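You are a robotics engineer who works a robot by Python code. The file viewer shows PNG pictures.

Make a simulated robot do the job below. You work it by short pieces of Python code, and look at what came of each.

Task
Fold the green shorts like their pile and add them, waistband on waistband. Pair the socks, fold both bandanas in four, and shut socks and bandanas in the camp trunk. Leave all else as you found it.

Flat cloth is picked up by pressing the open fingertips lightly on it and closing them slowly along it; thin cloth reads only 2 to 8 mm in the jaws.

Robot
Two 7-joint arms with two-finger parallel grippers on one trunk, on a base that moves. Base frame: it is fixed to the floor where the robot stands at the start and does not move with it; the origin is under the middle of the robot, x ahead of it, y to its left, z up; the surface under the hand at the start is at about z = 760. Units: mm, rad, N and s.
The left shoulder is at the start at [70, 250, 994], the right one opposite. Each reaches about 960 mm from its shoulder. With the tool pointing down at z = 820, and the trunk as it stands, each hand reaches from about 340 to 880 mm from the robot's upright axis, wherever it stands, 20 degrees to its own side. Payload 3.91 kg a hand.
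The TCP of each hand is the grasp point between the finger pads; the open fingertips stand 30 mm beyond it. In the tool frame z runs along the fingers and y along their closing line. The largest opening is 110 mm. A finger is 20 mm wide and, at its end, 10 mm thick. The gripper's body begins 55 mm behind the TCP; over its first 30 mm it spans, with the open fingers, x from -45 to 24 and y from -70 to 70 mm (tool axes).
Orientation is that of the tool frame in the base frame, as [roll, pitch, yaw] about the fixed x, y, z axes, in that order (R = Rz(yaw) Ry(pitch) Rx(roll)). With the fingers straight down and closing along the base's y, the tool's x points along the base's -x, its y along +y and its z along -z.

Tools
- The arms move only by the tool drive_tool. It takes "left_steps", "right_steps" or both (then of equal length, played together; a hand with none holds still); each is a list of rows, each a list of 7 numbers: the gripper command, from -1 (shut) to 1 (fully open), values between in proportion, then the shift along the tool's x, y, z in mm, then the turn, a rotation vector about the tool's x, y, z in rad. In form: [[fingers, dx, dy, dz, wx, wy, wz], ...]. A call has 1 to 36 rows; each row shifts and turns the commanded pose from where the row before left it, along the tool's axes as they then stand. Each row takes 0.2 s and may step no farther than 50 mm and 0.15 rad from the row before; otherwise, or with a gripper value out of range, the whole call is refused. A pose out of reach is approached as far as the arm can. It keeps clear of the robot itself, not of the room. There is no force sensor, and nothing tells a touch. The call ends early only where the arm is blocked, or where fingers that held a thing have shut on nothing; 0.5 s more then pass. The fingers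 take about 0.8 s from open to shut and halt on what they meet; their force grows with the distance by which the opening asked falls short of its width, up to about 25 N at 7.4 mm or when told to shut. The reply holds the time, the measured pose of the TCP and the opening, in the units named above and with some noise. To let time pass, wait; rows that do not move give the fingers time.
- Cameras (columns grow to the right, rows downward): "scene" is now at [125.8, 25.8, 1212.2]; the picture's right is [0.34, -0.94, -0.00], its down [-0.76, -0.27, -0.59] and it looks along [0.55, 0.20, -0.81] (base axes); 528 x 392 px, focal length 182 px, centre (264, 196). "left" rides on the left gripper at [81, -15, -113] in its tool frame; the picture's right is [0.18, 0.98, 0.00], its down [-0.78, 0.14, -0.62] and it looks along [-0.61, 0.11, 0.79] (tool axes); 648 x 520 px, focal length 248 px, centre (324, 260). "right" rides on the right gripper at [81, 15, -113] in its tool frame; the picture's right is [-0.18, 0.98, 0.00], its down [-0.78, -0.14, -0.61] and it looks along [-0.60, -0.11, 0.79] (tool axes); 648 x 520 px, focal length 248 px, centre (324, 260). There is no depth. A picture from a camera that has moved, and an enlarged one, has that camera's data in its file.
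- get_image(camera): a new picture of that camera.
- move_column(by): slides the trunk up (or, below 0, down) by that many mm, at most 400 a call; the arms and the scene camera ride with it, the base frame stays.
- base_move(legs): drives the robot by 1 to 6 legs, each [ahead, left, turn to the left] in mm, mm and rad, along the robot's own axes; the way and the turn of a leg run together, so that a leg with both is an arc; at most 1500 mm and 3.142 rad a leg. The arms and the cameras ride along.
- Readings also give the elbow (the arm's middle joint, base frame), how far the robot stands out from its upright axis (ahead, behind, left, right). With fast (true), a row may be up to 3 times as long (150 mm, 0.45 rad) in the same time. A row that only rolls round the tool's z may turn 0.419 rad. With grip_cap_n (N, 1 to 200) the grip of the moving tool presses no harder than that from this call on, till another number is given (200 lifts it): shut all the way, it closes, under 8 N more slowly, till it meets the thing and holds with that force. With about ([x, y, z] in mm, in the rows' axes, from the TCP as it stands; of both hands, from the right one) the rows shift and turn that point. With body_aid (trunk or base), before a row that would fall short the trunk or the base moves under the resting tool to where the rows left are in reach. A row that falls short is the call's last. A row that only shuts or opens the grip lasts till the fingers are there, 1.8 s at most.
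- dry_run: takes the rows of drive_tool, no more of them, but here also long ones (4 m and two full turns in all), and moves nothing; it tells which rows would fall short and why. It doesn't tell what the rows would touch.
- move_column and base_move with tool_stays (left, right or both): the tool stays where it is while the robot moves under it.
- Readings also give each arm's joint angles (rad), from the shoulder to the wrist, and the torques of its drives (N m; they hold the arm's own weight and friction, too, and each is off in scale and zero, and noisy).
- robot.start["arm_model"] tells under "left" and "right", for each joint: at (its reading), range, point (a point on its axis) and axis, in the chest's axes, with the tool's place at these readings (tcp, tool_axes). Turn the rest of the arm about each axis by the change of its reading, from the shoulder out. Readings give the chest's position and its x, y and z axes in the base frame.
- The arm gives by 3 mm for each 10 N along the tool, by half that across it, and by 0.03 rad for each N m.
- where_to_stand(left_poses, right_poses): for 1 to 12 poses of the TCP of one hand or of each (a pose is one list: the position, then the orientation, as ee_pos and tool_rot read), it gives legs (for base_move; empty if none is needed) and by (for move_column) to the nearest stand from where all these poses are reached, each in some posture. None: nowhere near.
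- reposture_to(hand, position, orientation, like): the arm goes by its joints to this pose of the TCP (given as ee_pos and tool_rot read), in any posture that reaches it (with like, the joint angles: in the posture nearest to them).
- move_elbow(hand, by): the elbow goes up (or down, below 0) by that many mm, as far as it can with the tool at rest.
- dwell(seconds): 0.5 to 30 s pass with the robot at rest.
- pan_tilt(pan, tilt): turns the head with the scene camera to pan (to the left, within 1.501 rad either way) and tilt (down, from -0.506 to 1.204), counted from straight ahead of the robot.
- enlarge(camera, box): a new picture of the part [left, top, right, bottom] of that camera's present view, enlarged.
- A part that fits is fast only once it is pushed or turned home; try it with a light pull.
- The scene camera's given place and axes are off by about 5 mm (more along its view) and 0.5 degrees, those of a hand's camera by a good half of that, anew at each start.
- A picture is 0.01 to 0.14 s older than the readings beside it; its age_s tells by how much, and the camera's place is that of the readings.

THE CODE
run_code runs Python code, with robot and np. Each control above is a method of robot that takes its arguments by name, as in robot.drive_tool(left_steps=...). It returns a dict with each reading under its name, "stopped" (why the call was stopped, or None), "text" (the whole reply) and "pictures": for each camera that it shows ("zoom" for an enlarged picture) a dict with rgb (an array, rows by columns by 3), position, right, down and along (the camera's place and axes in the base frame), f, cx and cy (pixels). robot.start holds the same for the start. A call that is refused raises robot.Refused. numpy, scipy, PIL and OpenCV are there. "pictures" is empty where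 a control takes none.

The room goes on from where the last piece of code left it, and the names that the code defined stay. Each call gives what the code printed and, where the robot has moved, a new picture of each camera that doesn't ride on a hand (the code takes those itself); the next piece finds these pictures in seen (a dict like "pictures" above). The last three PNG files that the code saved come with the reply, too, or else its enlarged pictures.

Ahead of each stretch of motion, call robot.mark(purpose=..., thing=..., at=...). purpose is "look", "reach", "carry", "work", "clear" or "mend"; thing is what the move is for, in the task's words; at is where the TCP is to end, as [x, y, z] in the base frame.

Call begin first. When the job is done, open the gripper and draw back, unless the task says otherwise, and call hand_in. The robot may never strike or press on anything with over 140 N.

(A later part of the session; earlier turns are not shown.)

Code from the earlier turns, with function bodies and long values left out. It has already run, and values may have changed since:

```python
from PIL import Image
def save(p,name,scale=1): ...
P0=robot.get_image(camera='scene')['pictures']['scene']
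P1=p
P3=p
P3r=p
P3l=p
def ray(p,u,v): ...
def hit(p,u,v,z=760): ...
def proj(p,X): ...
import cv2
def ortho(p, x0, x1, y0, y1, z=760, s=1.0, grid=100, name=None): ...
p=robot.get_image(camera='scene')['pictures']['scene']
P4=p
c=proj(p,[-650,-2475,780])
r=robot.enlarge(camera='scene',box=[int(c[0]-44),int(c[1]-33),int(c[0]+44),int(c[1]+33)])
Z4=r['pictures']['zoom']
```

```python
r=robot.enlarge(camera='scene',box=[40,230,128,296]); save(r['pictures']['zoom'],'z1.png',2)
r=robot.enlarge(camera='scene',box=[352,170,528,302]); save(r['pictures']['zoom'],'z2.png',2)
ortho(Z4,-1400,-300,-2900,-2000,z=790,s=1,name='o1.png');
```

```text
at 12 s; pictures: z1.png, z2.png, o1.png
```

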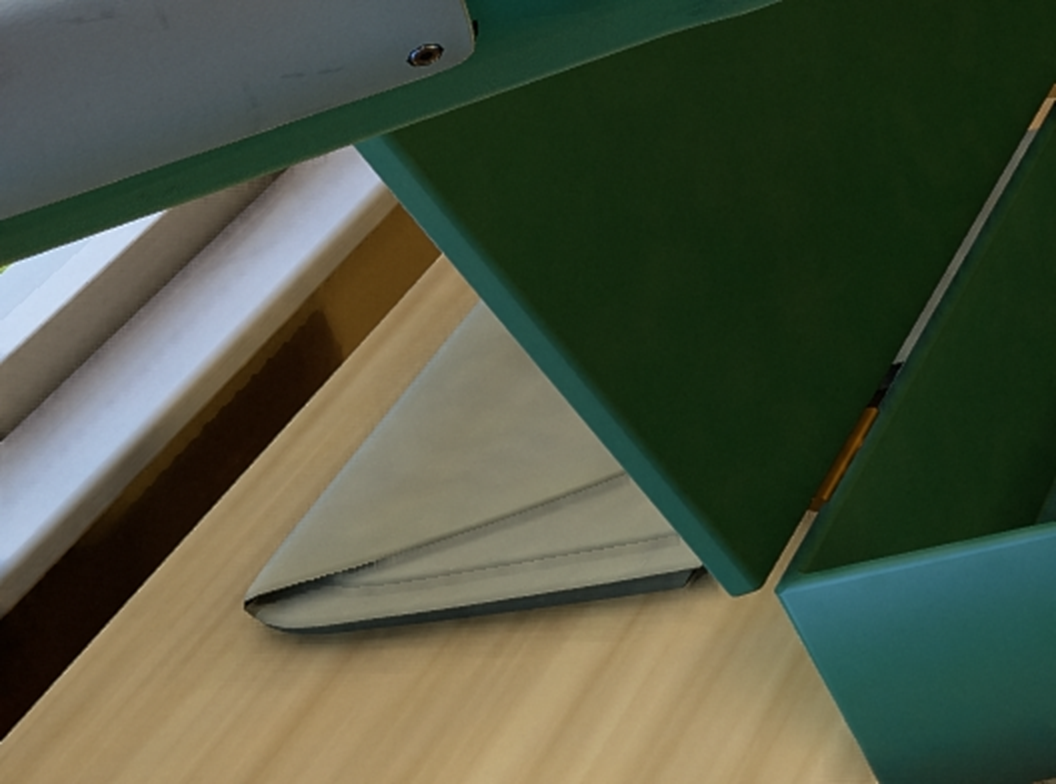

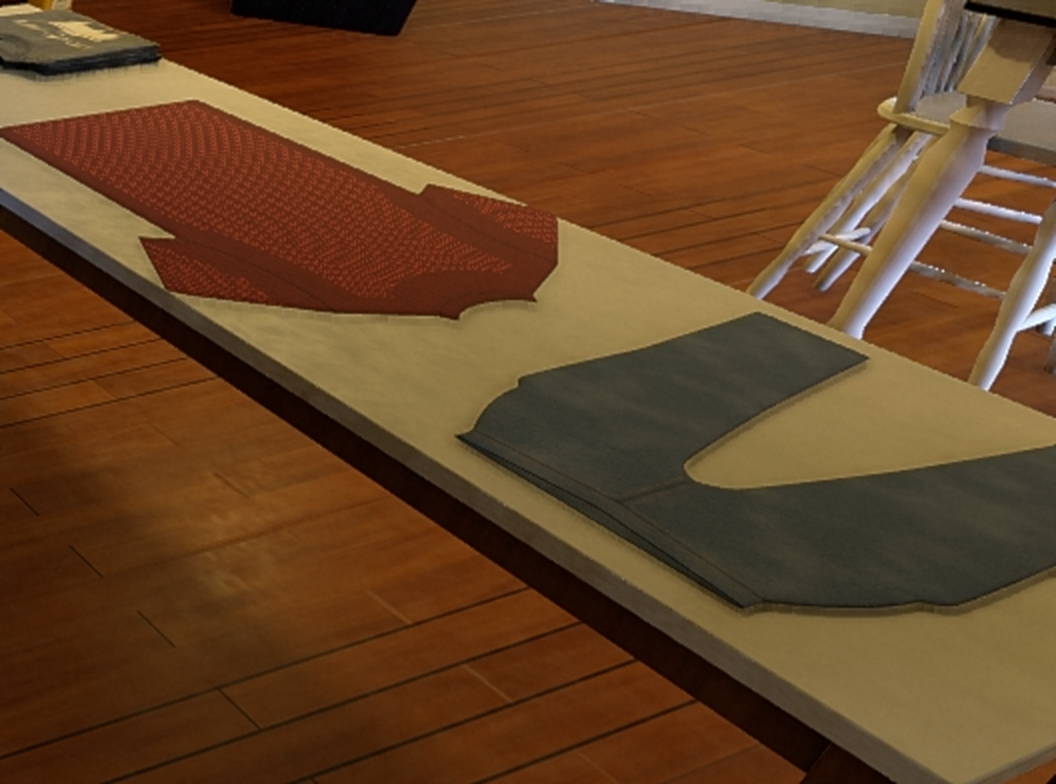

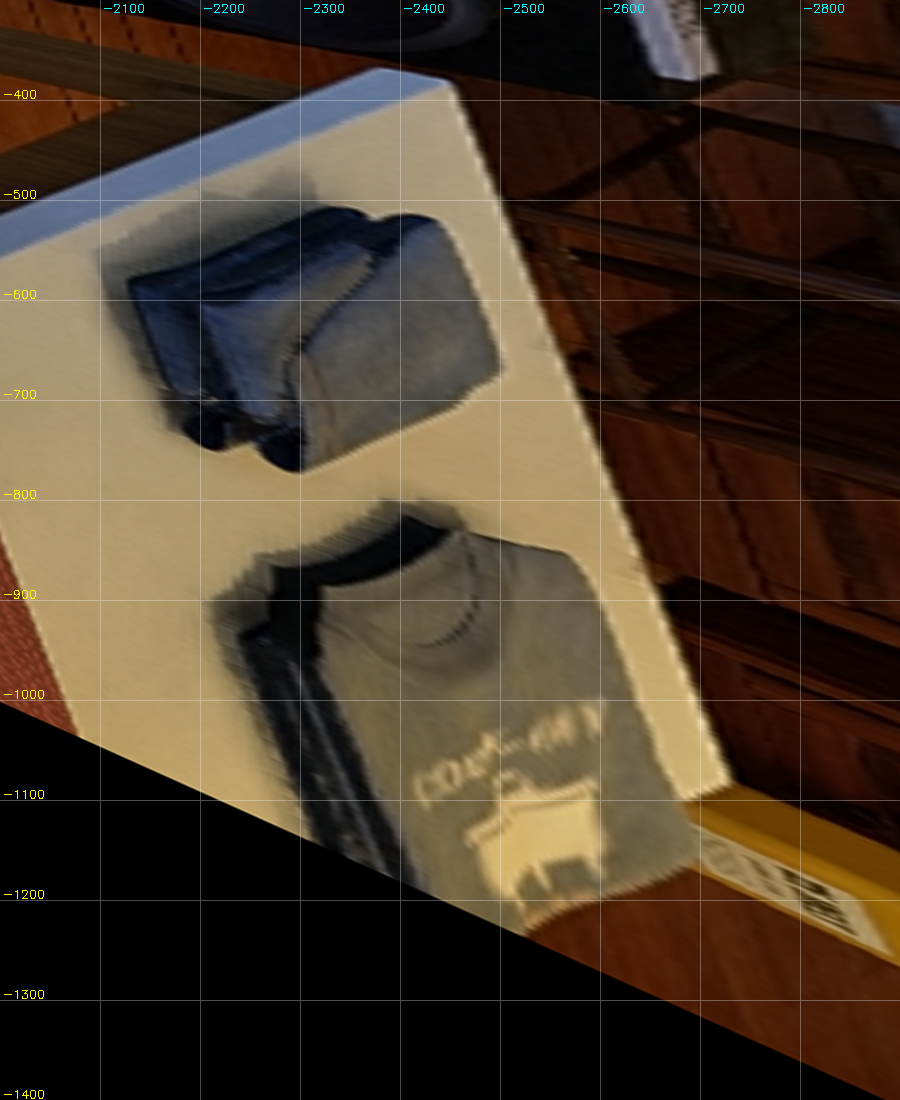

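```python
TH=0.365
def setTH(t):
    global TH,RT
    TH=t; RT=np.array([[np.cos(t),-np.sin(t),0],[np.sin(t),np.cos(t),0],[0,0,1]])
setTH(0.365)
def T2B(p): return RT@np.array(p,float)
def B2T(p): return RT.T@np.array(p,float)
def hitT(p,u,v,z=760): return B2T(hit(p,u,v,z))
def hitv(p,u,v,vv):
    o=B2T(p['position']); d=B2T(ray(p,u,v)); return o+d*(vv-o[1])/d[1]
def tri(obs):
    A=np.zeros((3,3));b=np.zeros(3)
    for p,u,v in obs:
        d=ray(p,u,v);M=np.eye(3)-np.outer(d,d);A+=M;b+=M@p['position']
    X=np.linalg.solve(A,b)
    return B2T(X),[np.round(proj(p,X)-[u,v],1) for p,u,v in obs]
print('trunk FL bottom',hitT(P3,686/2.5,480/2.5),hitT(P1,808/2.5,391/2.5),hitT(P4,453/2.5,707/2.5),hitT(P3r,147/1.5,262/1.5))
print('trunk BL bottom',hitT(P3,578/2.5,459/2.5),hitT(P1,672/2.5,356/2.5),hitT(P4,289/2.5,745/2.5),hitT(P3r,294/1.5,390/1.5))
print('lid TL',hitv(P1,647/2.5,93/2.5,-890))
print('lid TR',tri([(P1,762/2.5,85/2.5),(P4,283/2.5,460/2.5)]))
print('hinge L',hitv(P4,264/2.5,698/2.5,-890),hitv(P3,569/2.5,417/2.5,-890))
print('BR top',hitT(P4,343/2.5,560/2.5,890),hitT(P3,635/2.5,334/2.5,890))
print('pile corner',hitT(P4,150/2.5,703/2.5,775),hitT(P3,510/2.5,398/2.5,775))
print('leg',hitT(P1,808/2.5,517/2.5,0),hitT(P3,712/2.5,535/2.5,0))
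def orthoT(p,x0,x1,y0,y1,z=760,s=1.0,grid=100,name=None):
    q=dict(p)
    for k in('position','right','down','along'): q[k]=B2T(p[k])
    return ortho(q,x0,x1,y0,y1,z,s,grid,name)
orthoT(P3,150,1050,-1600,450,s=0.65,name='o1.png');orthoT(P3l,150,1050,-1000,450,s=0.9,name='o2.png');orthoT(P3r,150,1050,-1600,450,s=0.65,name='o3.png');
```

```text
trunk FL bottom [ 258.6 -903.2  760. ] [ 262.1 -912.7  760. ] [ 252.7 -884.3  760. ] [ 275.8 -888.4  760. ]
trunk BL bottom [ 554.  -892.5  760. ] [ 563.8 -896.7  760. ] [ 553.2 -883.6  760. ] [ 576.7 -892.3  760. ]
lid TL [ 616.3 -890.  1194.9]
lid TR (array([  600.8, -1334.8,  1195. ]), [array([1. , 0.3]), array([-1.2,  0.1])])
hinge L [ 557.2 -890.   886.4] [ 557.6 -890.   899.2]
BR top [  553.3 -1350.    890. ] [  552.6 -1353.9   890. ]
pile corner [  864.7 -1064.8   775. ] [  857.6 -1067.6   775. ]
leg [  239.9 -1373.5     0. ] [  228.2 -1356.6     0. ]
at 12 s; pictures: o1.png, o2.png, o3.png
```

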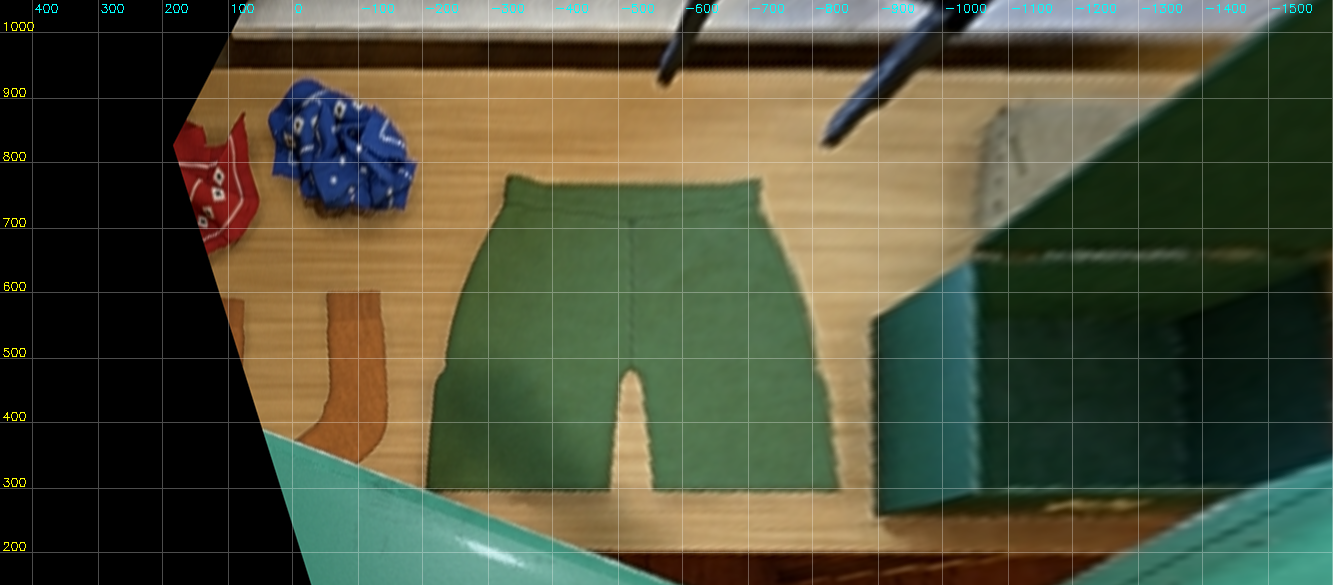

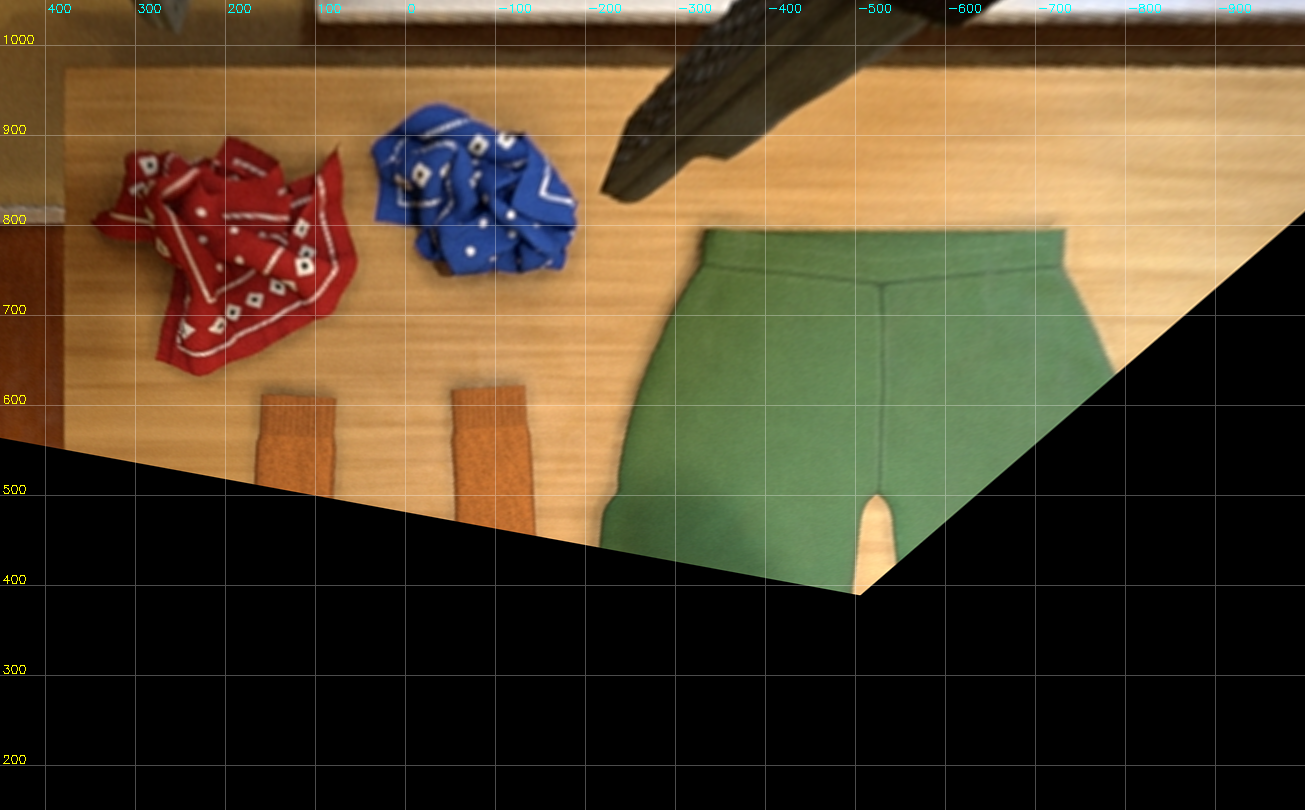

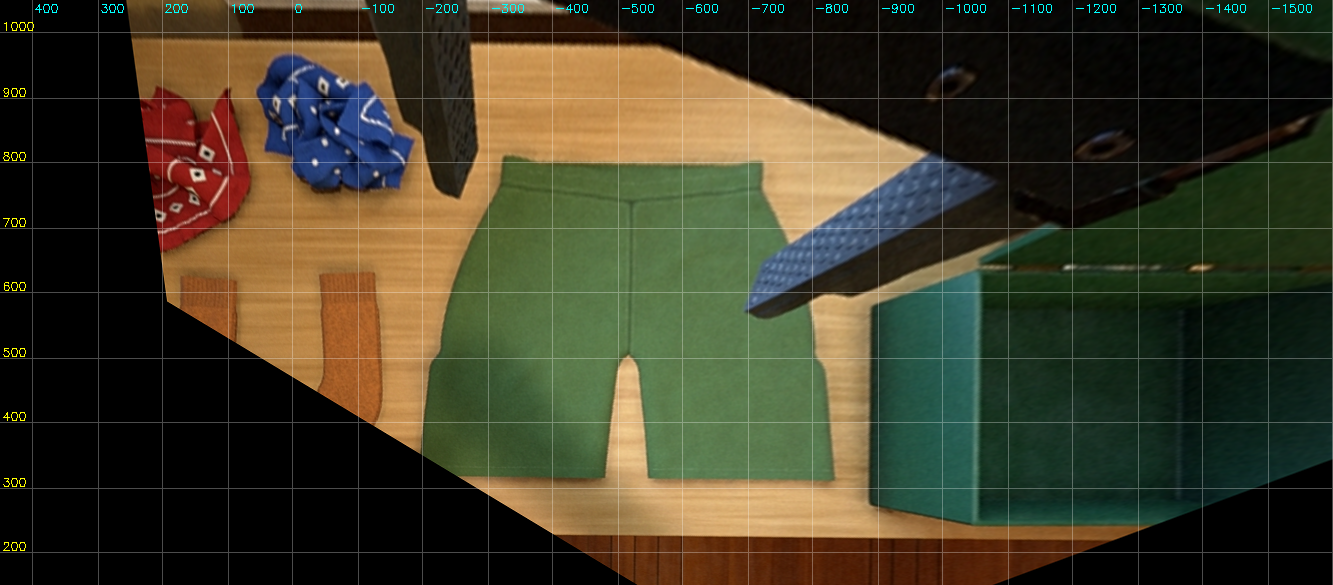

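```python
from scipy.spatial.transform import Rotation as Rot, Slerp
from scipy.interpolate import CubicSpline, PchipInterpolator
ST=dict(r) if 'left_ee_pos' in r else None
def upd(r):
    global ST
    if 'left_ee_pos' in r: ST=r
    return r
def pose(h,r=None):
    r=r or ST
    return B2T(r[h+'_ee_pos']), RT.T@Rot.from_euler('xyz',r[h+'_tool_rot']).as_matrix()
def basepose():
    x,y,a=ST['robot x, y, heading']; p=B2T([x,y,0]); return p[0],p[1],a-TH
def leg_to(u,v,a=0):
    u0,v0,a0=basepose(); th=a-a0
    d=np.array([u-u0,v-v0]); ang=-(a0+th/2)
    k=1 if abs(th)<1e-4 else (th/2)/np.sin(th/2)
    c,s_=np.cos(ang),np.sin(ang)
    return [float(k*(c*d[0]-s_*d[1])),float(k*(s_*d[0]+c*d[1])),float(th)]
def show():
    for h in('left','right'):
        p,R=pose(h); print(h,p,'z',R[:,2].round(2).tolist(),'y',R[:,1].round(2).tolist(),'w',ST[h+'_gripper_width'],'elbow',B2T(ST[h+'_elbow']),'q',ST[h+'_joint angles'])
    print('base',np.round(basepose(),3).tolist(),'chest z',ST['chest position'][2],'t',ST['t'],'stopped',ST['stopped'])
robot.mark(purpose='reach',thing='green shorts',at=T2B([520,-659,1243]).tolist())
upd(robot.pan_tilt(pan=0,tilt=1.0))
leg=leg_to(-30,-480,0);print(leg)
upd(robot.base_move(legs=[leg]));show()
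Q0={c:robot.get_image(camera=c)['pictures'][c] for c in('scene','left','right')}
orthoT(Q0['scene'],150,1050,-1600,450,s=0.65,name='o1.png');orthoT(Q0['left'],150,1050,-1600,450,s=0.65,name='o2.png');orthoT(Q0['right'],150,1050,-1600,450,s=0.65,name='o3.png');
```

```text
[58.20150546681657, -480.16791413976506, 0.367]
left [ 579.2 -214.3 1289.7] z [0.0, -0.0, -1.0] y [-0.0, 1.0, -0.0] w 109.9 elbow [ 311.1   43.8 1426. ] q [1.869, 0.834, -1.634, 1.658, 1.78, -1.705, 0.836]
right [ 521.1 -668.5 1243.7] z [0.0, 0.01, -1.0] y [-0.0, 1.0, 0.01] w 109.9 elbow [ 345.6 -995.  1387.9] q [1.709, 0.744, -1.501, 1.878, 1.714, -1.688, 1.147]
base [-32.887, -490.043, 0.005] chest z 1344.4 t 17.7 stopped None
at 18 s; pictures: scene, o1.png, o2.png, o3.png
```

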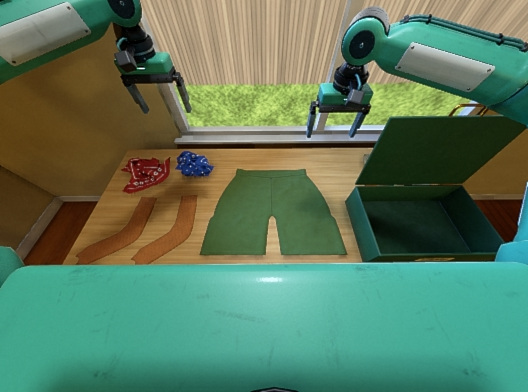

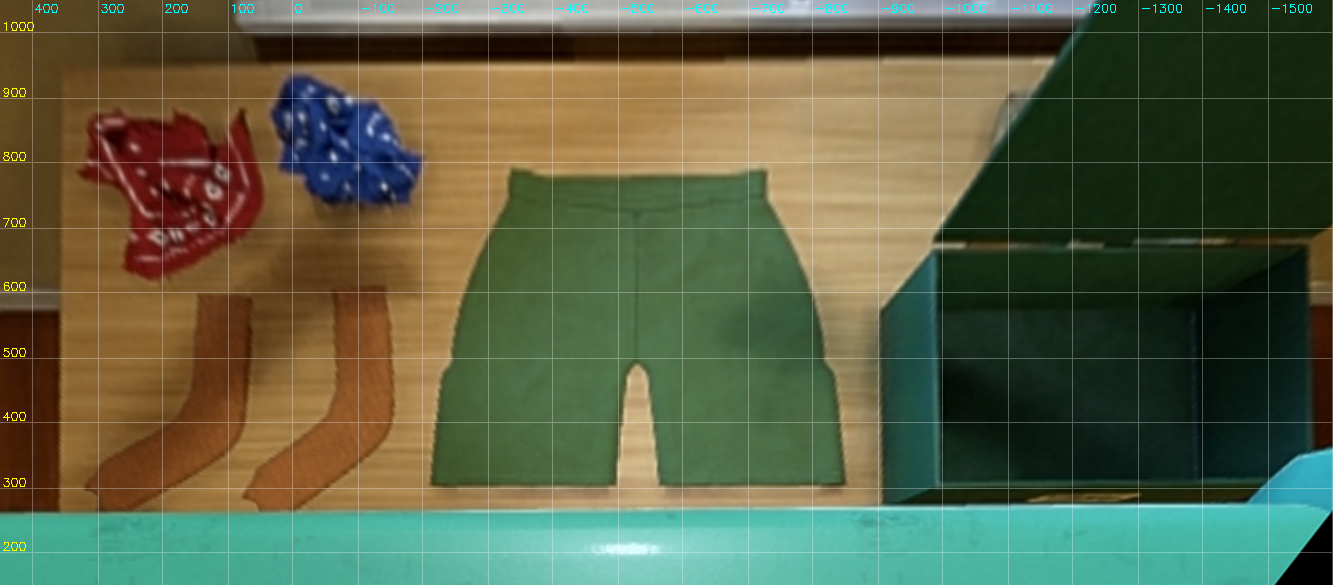

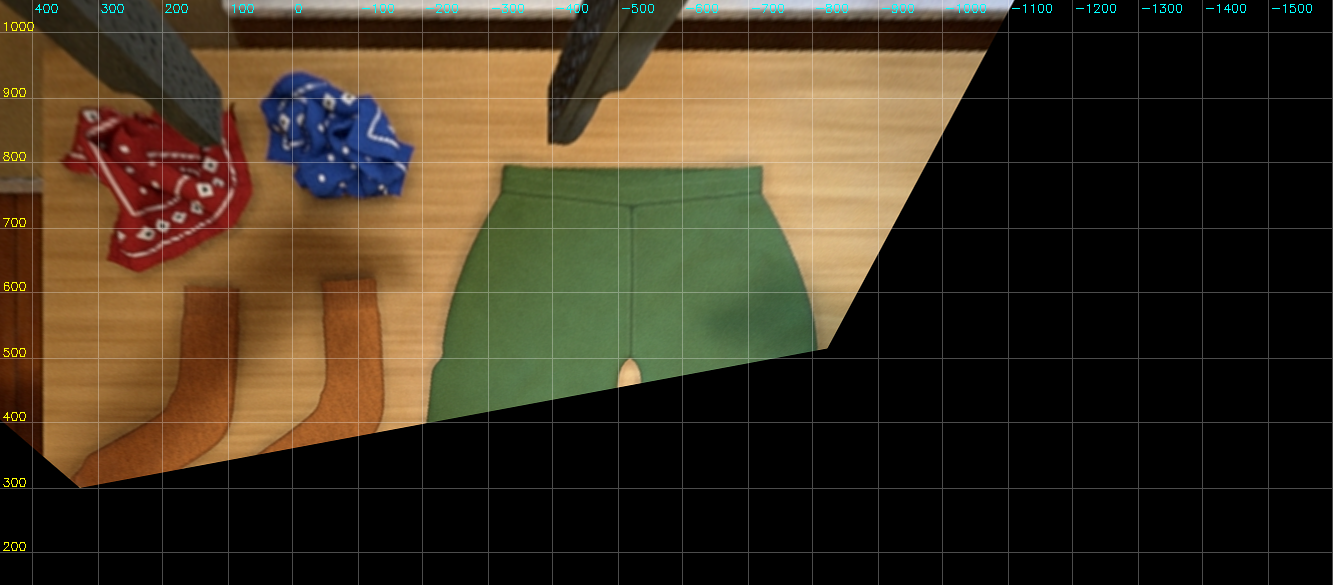

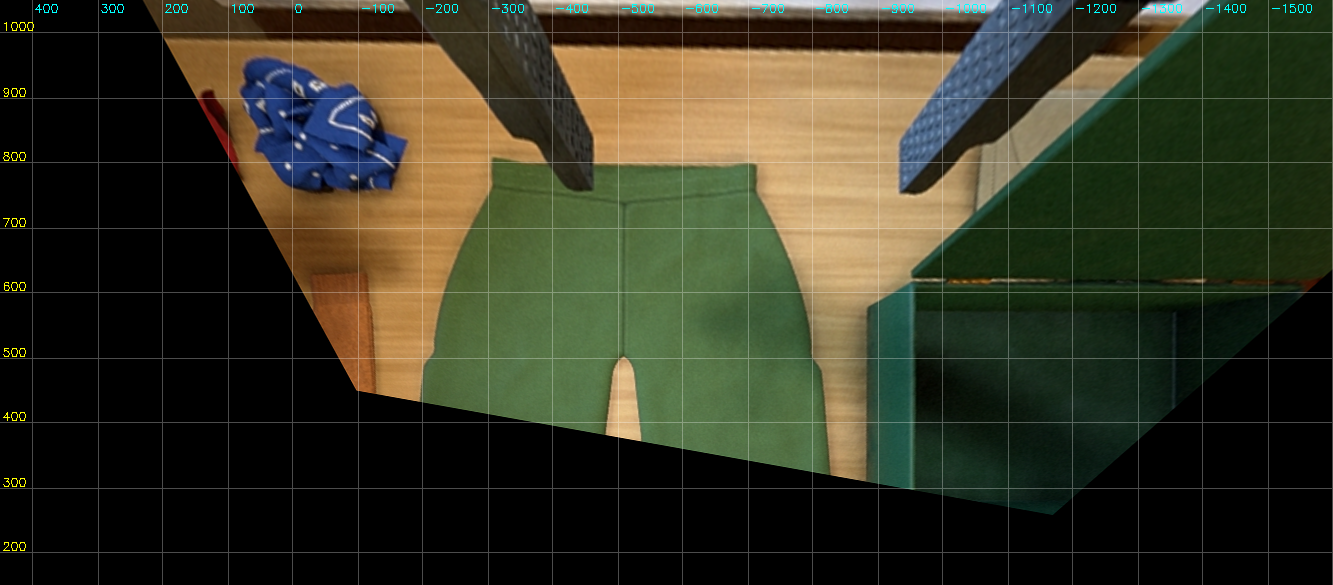

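```python
DOWN=np.array([[-1.,0,0],[0,1,0],[0,0,-1]])
def Rz(a): return Rot.from_euler('z',a).as_matrix()
def Rdown(yaw=0,tilt=0,tdir=None):
    """tool down, yawed; tilt = fingers lean toward direction tdir (table angle; default the hand's ahead)"""
    R=Rz(yaw)@DOWN
    if tilt:
        a=yaw if tdir is None else tdir
        ax=np.array([np.sin(a),-np.cos(a),0])
        R=Rot.from_rotvec(ax*tilt).as_matrix()@R
    return R
CMD={}
GR={'left':1.0,'right':1.0}
def sync(hs=('left','right')):
    for h in hs: CMD[h]=pose(h)
sync()
def g_of(w): return float(np.clip(w/55-1,-1,1))
def seg_path(start,wps,speed=200,wspeed=0.6,n=None):
    """wps: list of (pos,R or None,grip or None). Smooth path through the waypoints; returns list of (p,R,g)."""
    P=[np.array(start[0],float)];Rs=[start[1]];G=[start[2]]
    for w in wps:
        P.append(np.array(w[0],float)); Rs.append(Rs[-1] if len(w)<2 or w[1] is None else w[1]); G.append(G[-1] if len(w)<3 or w[2] is None else w[2])
    P=np.array(P)
    dur=[max(np.linalg.norm(P[i+1]-P[i])/speed, Rot.from_matrix(Rs[i].T@Rs[i+1]).magnitude()/wspeed,0.05) for i in range(len(P)-1)]
    t=np.r_[0,np.cumsum(dur)]
    f=PchipInterpolator(t,P) if len(P)>2 else (lambda x:P[0]+np.outer(x/t[-1],P[1]-P[0]))
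    sl=Slerp(t,Rot.from_matrix(Rs))
    def samp(n):
        w=np.ones(n)
        if n>=4: w[0]=w[-1]=0.5
        x=np.clip(np.cumsum(w)/w.sum()*t[-1],0,t[-1])
        return list(zip(f(x),sl(x).as_matrix(),np.interp(x,t,G)))
    if n is None:
        n=max(1,int(np.ceil(t[-1]/0.2))+(1 if t[-1]>0.6 else 0))
        while True:
            S=samp(n); pp=[(P[0],Rs[0],0)]+S
            if all(np.linalg.norm(b[0]-a[0])<49 and Rot.from_matrix(a[1].T@b[1]).magnitude()<0.147 for a,b in zip(pp,pp[1:])): break
            n+=1
    return samp(n)
def rows_of(h,S):
    p,R=CMD[h];rows=[]
    for q,Q,g in S:
        rows.append([float(np.clip(g,-1,1))]+(R.T@(q-p)).tolist()+Rot.from_matrix(R.T@Q).as_rotvec().tolist()); p,R=q,Q
    return rows
def plan(speed=200,wspeed=0.6,**kw):
    S={h:seg_path((*CMD[h],GR[h]),w,speed,wspeed) for h,w in kw.items() if w}
    n=max(len(s) for s in S.values())
    return {h:seg_path((*CMD[h],GR[h]),kw[h],speed,wspeed,n) for h in S}
def play(S,dry=False,**opt):
    n=len(next(iter(S.values())))
    if dry:
        rr={h+'_steps':rows_of(h,s if n<=36 else s[1::2]+[s[-1]]) for h,s in S.items()}
        r=robot.dry_run(**rr);print(r['text']);return r
    for i in range(0,n,36):
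        rr={h+'_steps':rows_of(h,s[i:i+36]) for h,s in S.items()}
        r=upd(robot.drive_tool(**rr,**opt))
        for h,s in S.items():
            e=s[i:i+36][-1]; CMD[h]=(e[0],e[1]);GR[h]=float(e[2])
        if r['stopped']:
            print('STOPPED',r['stopped']);print(r['text'][:600]);sync(S.keys());raise RuntimeError('stopped')
    for h in S:
        p,R=pose(h);print(h,'at',p,'err',p-CMD[h][0],'rot err %.3f'%Rot.from_matrix(R.T@CMD[h][1]).magnitude(),'w',ST[h+'_gripper_width'],'elbow',B2T(ST[h+'_elbow']))
    return r
def go(speed=200,wspeed=0.6,dry=False,opt={},**kw): return play(plan(speed,wspeed,**kw),dry,**opt)
def mark(purpose,thing,at): robot.mark(purpose=purpose,thing=thing,at=[float(x) for x in T2B(at)])
def pic(c): return robot.get_image(camera=c)['pictures'][c]
W=[([720,-820,1275],DOWN),([770,-990,1280],DOWN)]
go(right=W,dry=True)
```

```text
right hand would fall short: row 12 (row 12: the arm is stretched; short by 19.0 mm and 0.0 rad; the last pose is in reach with the trunk moved by 100.0 mm; with body_aid the robot looks for a place from which the rows are in reach)
at 18 s; pictures: scene
```

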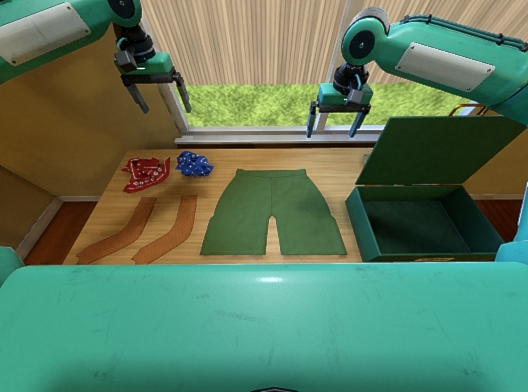

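```python
mark('look','pile of shorts',[745,-940,1255])
go(right=[([690,-800,1255],DOWN),([745,-940,1255],DOWN)])
p=pic('right');PP=p;save(p,'right.png',1.5)
def zoomT(c,pts,pad=10):
    p=pic(c); uv=np.array([proj(p,T2B(x)) for x in pts]); H,W=p['rgb'].shape[:2]
    b=[int(max(0,uv[:,0].min()-pad)),int(max(0,uv[:,1].min()-pad)),int(min(W,uv[:,0].max()+pad)),int(min(H,uv[:,1].max()+pad))]
    return robot.enlarge(camera=c,box=b)['pictures']['zoom']
def zoomR(c,u0,u1,v0,v1,z=770,pad=4): return zoomT(c,[(u,v,z) for u in(u0,u1) for v in(v0,v1)],pad)
ZP=zoomR('right',620,930,-1420,-1020);save(ZP,'z1.png',2)
orthoT(ZP,550,1000,-1500,-950,z=780,s=2,name='o1.png');
```

```text
right at [ 743.3 -941.1 1256.3] err [-1.7 -1.1  1.3] rot err 0.004 w 109.9 elbow [ 371.4 -961.7 1389.9]
at 21 s; pictures: scene, right.png, z1.png, o1.png
```

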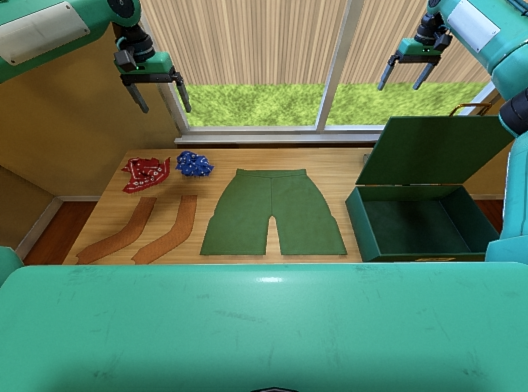

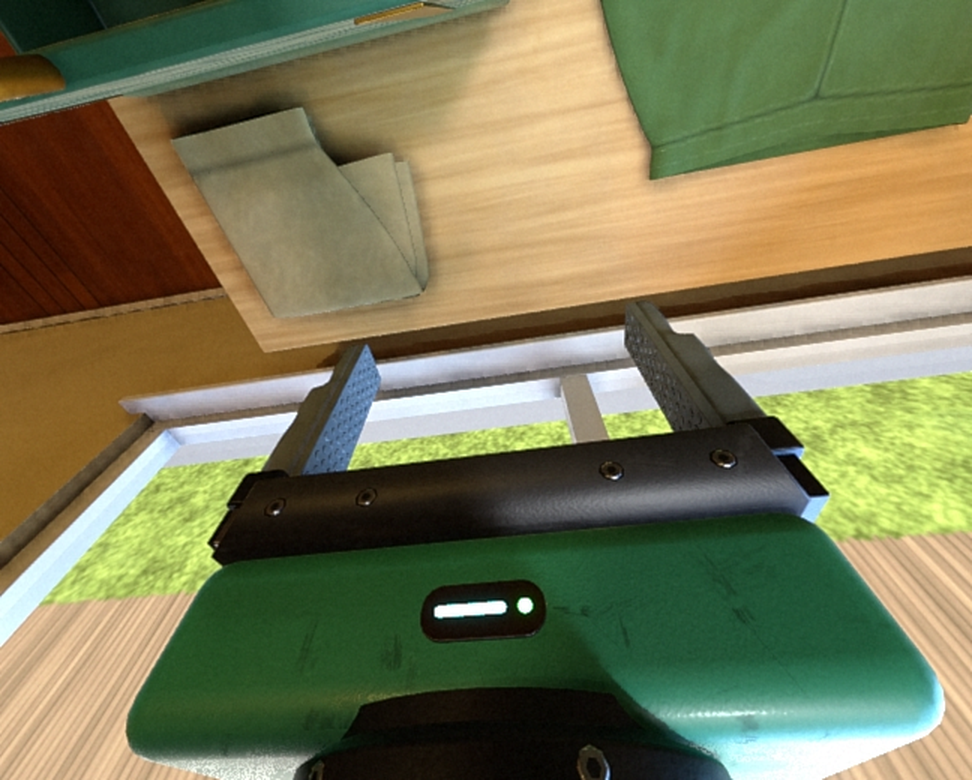

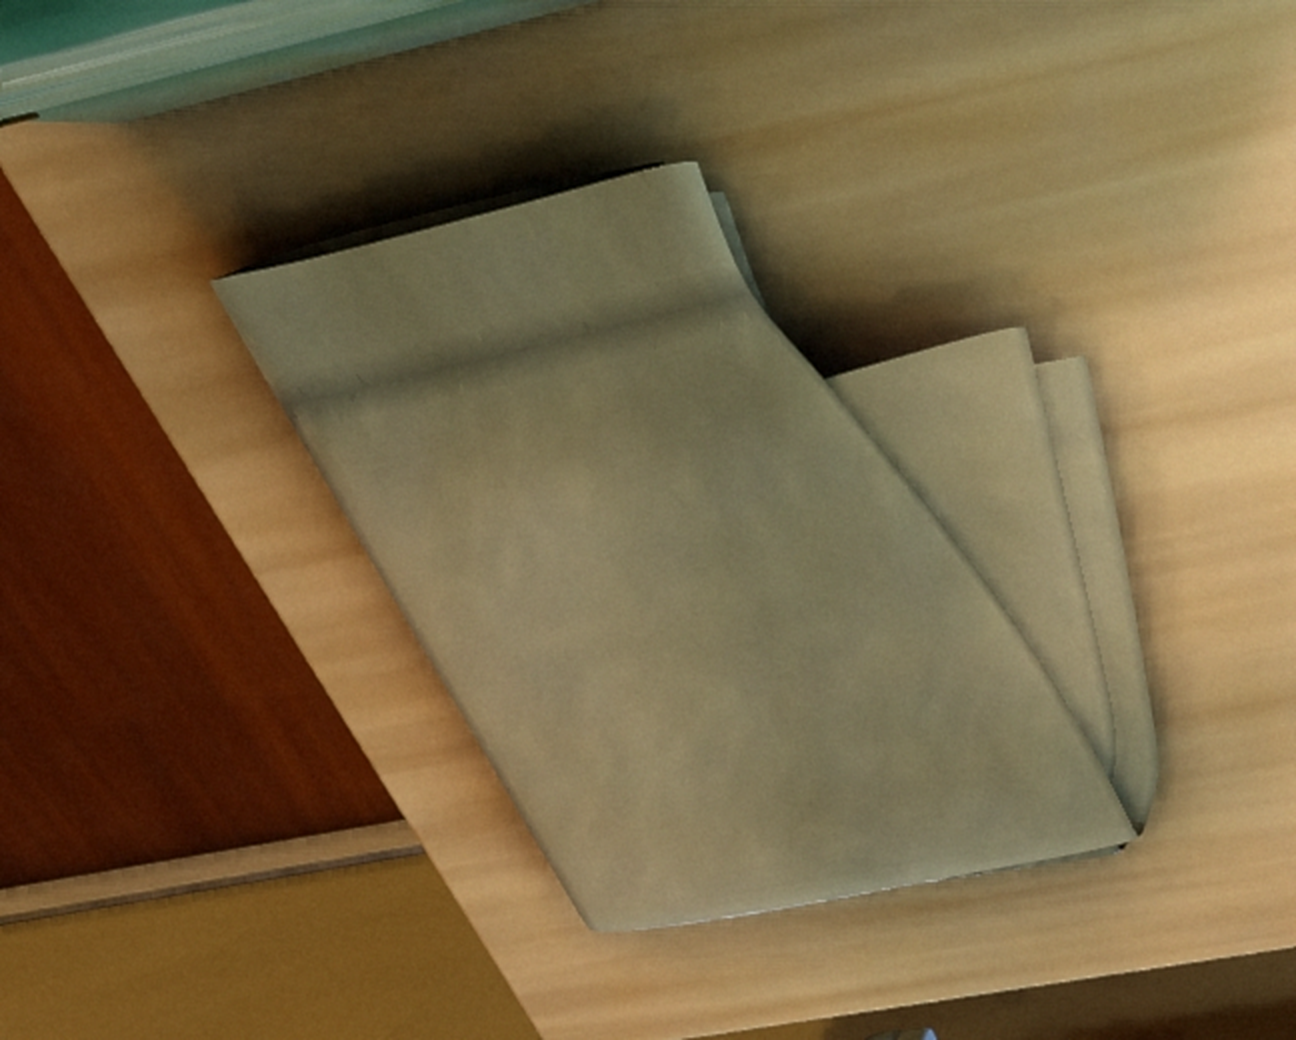

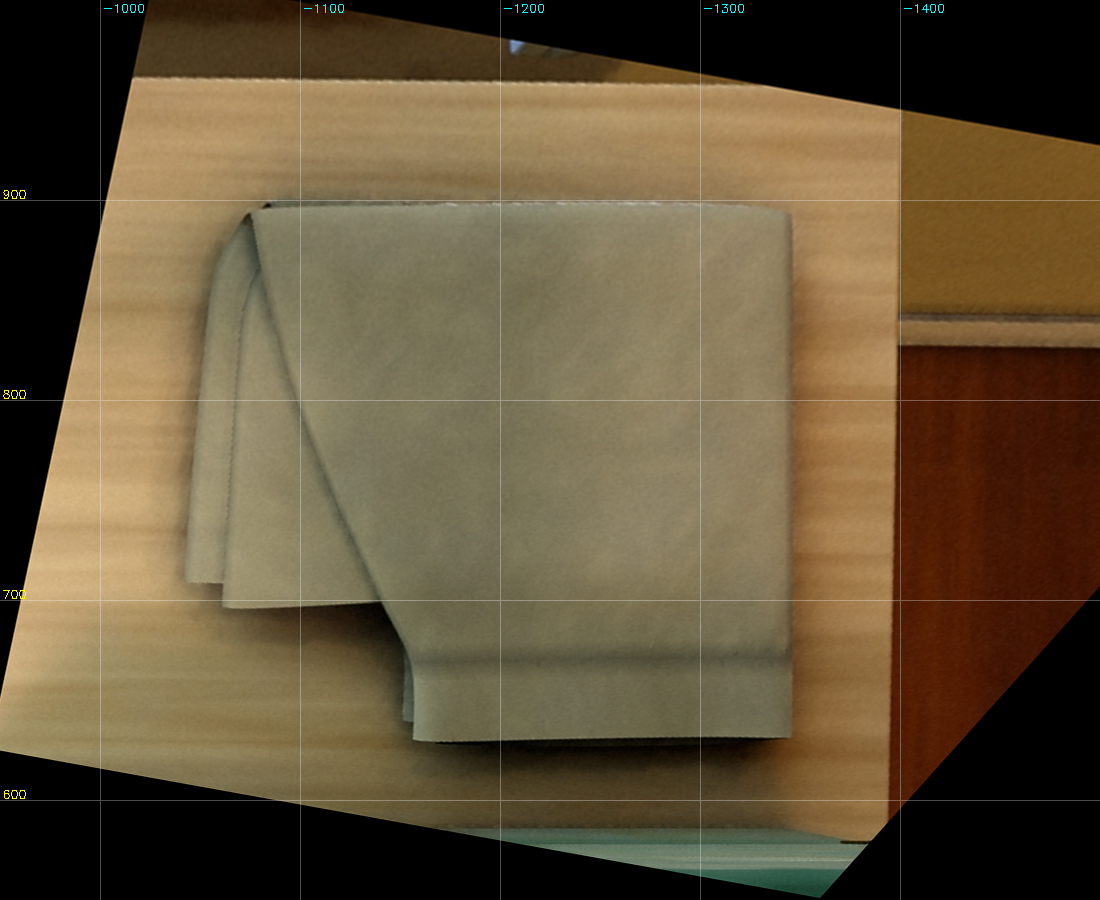

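```python
Zs=zoomR('right',620,760,-1200,-1030);save(Zs,'z1.png',1.5)
from scipy.optimize import least_squares
pics=[('scene',P0),('scene',P1),('scene',P3),('scene',P4),('scene',Q0['scene']),('left',P3l),('left',Q0['left']),('right',P3r),('right',Q0['right']),('right',PP)]
pts=dict(wl=(790,-322),wr=(790,-720),cr=(497,-518),hl=(312,-207),hli=(312,-488),hri=(312,-555),hr=(312,-838),c1l=(620,-48),c1r=(620,-128),c2l=(610,163),c2r=(610,82),nl=(495,-228),nr=(495,-808),heel=(385,-135),heel2=(385,95))
def feat(p,u,v,h):
    im=orthoT(p,u-h,u+h,v-h,v+h,z=763,s=1,grid=0).astype(np.float32)+1
    ok=(im.sum(-1)>4).mean()
    f=np.log(im[...,1]/im[...,0])
    return cv2.GaussianBlur(f,(0,0),2),ok
obs=[]
for n,(u,v) in pts.items():
    ref=Q0['scene'] 
    T,_=feat(ref,u-6,v-8,32)
    line=[]
    for i,(c,p) in enumerate(pics):
        F,ok=feat(p,u,v,60)
        m=cv2.matchTemplate(F,T,cv2.TM_CCOEFF_NORMED); _,mx,_,loc=cv2.minMaxLoc(m)
        du,dv=28-loc[1],28-loc[0]
        if mx>0.9 and ok>0.8 and max(abs(du),abs(dv))<28:
            px=proj(p,T2B([u+du,v+dv,763])); obs.append((i,n,px)); line.append(f'{i}:({du},{dv})')
    print(n,' '.join(line))
def corr(p,e):
    q=dict(p); M=np.stack([p['right'],p['down'],p['along']],1)
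    M2=M@Rot.from_rotvec(e[3:]).as_matrix()
    q['position']=p['position']+M@e[:3]; q['right'],q['down'],q['along']=M2.T
    return q
names=list(pts)
def res(x):
    E=dict(scene=x[:6],left=x[6:12],right=x[12:18]); z=x[18]; X=x[19:].reshape(-1,2)
    out=[]
    for i,n,px in obs:
        c,p=pics[i]; out+=list((proj(corr(p,E[c]),T2B([*X[names.index(n)],z]))-px)/0.7)
    out+=list(x[:3]/5)+list(x[3:6]/0.008)+list(x[6:9]/4)+list(x[9:12]/0.006)+list(x[12:15]/4)+list(x[15:18]/0.006)+[(z-763)/8]
    return np.array(out)
x0=np.r_[np.zeros(18),763,np.array(list(pts.values()),float).ravel()]
sol=least_squares(res,x0,loss='soft_l1',x_scale=np.r_[[5,5,5,.01,.01,.01]*3,np.full(len(x0)-18,5)])
x=sol.x;print('rms',np.sqrt(np.mean(res(x)**2)),'z',x[18]);
for k in range(3):print(x[6*k:6*k+3],(x[6*k+3:6*k+6]*1000))
CAL=dict(scene=x[:6],left=x[6:12],right=x[12:18])
```

```text
wl 0:(13,-11) 1:(-3,-4) 2:(-15,0) 4:(-6,-8) 5:(5,-1) 6:(6,5) 7:(18,6) 8:(16,20)
wr 2:(-20,3) 3:(-20,7) 4:(-6,-8) 5:(5,-10) 6:(4,-1) 7:(9,-2) 8:(7,6) 9:(6,6)
cr 0:(0,-8) 1:(-13,0) 2:(-15,2) 4:(-6,-8) 5:(5,1) 6:(2,5) 7:(6,7) 8:(4,13)
hl 0:(-1,-4) 1:(-9,-1) 4:(-6,-8)
hli 0:(-1,-9) 1:(-10,-1) 2:(-14,3) 4:(-6,-8) 7:(6,8)
hri 0:(0,-8) 1:(-11,0) 2:(-14,2) 4:(-6,-8) 7:(5,10)
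hr 1:(-11,-5) 2:(-15,5) 3:(-19,13) 4:(-6,-8) 7:(1,9)
c1l 0:(2,-3) 1:(-8,-1) 2:(-13,2) 4:(-6,-8) 5:(6,3) 6:(9,9) 7:(16,11)
c1r 0:(1,-3) 1:(-10,0) 2:(-15,2) 4:(-6,-8) 5:(5,3) 6:(8,8) 7:(15,8) 8:(17,17)
c2l 0:(-2,0) 4:(-6,-8) 5:(9,10) 6:(8,15)
c2r 0:(2,4) 1:(-6,5) 4:(-6,-8) 5:(10,11) 6:(8,12) 7:(21,16)
nl 0:(2,-3) 1:(-8,1) 2:(-13,3) 4:(-6,-8) 5:(9,4) 6:(6,9) 7:(14,11) 8:(13,19)
nr 0:(3,-17) 1:(-13,4) 2:(-20,7) 3:(-22,13) 4:(-6,-8) 7:(3,6) 8:(4,10)
heel 0:(0,-3) 1:(-8,-1) 2:(-12,2) 4:(-6,-8)
heel2 0:(-2,-1) 4:(-6,-8) 6:(6,11)
rms 0.7020716990680337 z 764.9357135722538
[-3.7  1.8 -1.5] [ 5.2 -5.4  7.5]
[-1.7 -1.  -0.1] [ 8.5 -1.5  0.9]
[-7.  -2.1 -0.8] [ 7.7 -0.8 -9.9]
at 21 s; pictures: z1.png
```

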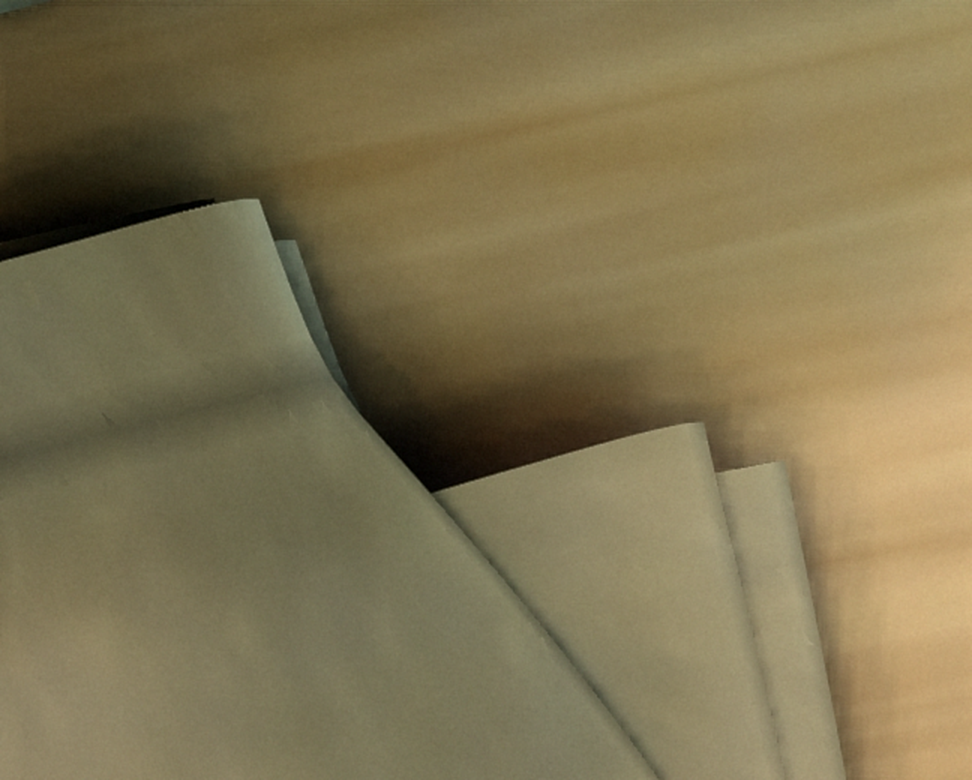

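```python
def pic(c): return corr(robot.get_image(camera=c)['pictures'][c],CAL[c])
def zoomT(c,pts,pad=10):
    p=pic(c); uv=np.array([proj(p,T2B(x)) for x in pts]); H,W=p['rgb'].shape[:2]
    b=[int(max(0,uv[:,0].min()-pad)),int(max(0,uv[:,1].min()-pad)),int(min(W,uv[:,0].max()+pad)),int(min(H,uv[:,1].max()+pad))]
    return corr(robot.enlarge(camera=c,box=b)['pictures']['zoom'],CAL[c])
def top(c,u0,u1,v0,v1,z=765,s=1.5,name='o1.png',grid=50):
    Z=zoomR(c,u0,u1,v0,v1,z); orthoT(Z,u0,u1,v0,v1,z=z,s=s,grid=grid,name=name); return Z
Zsh=top('scene',200,900,-950,-100)
ZP=top('right',550,1000,-1450,-950,z=785,s=2,name='o2.png')
Zl=top('left',450,1000,-850,-150,name='o3.png')
```

```text
at 21 s; pictures: o1.png, o2.png, o3.png
```

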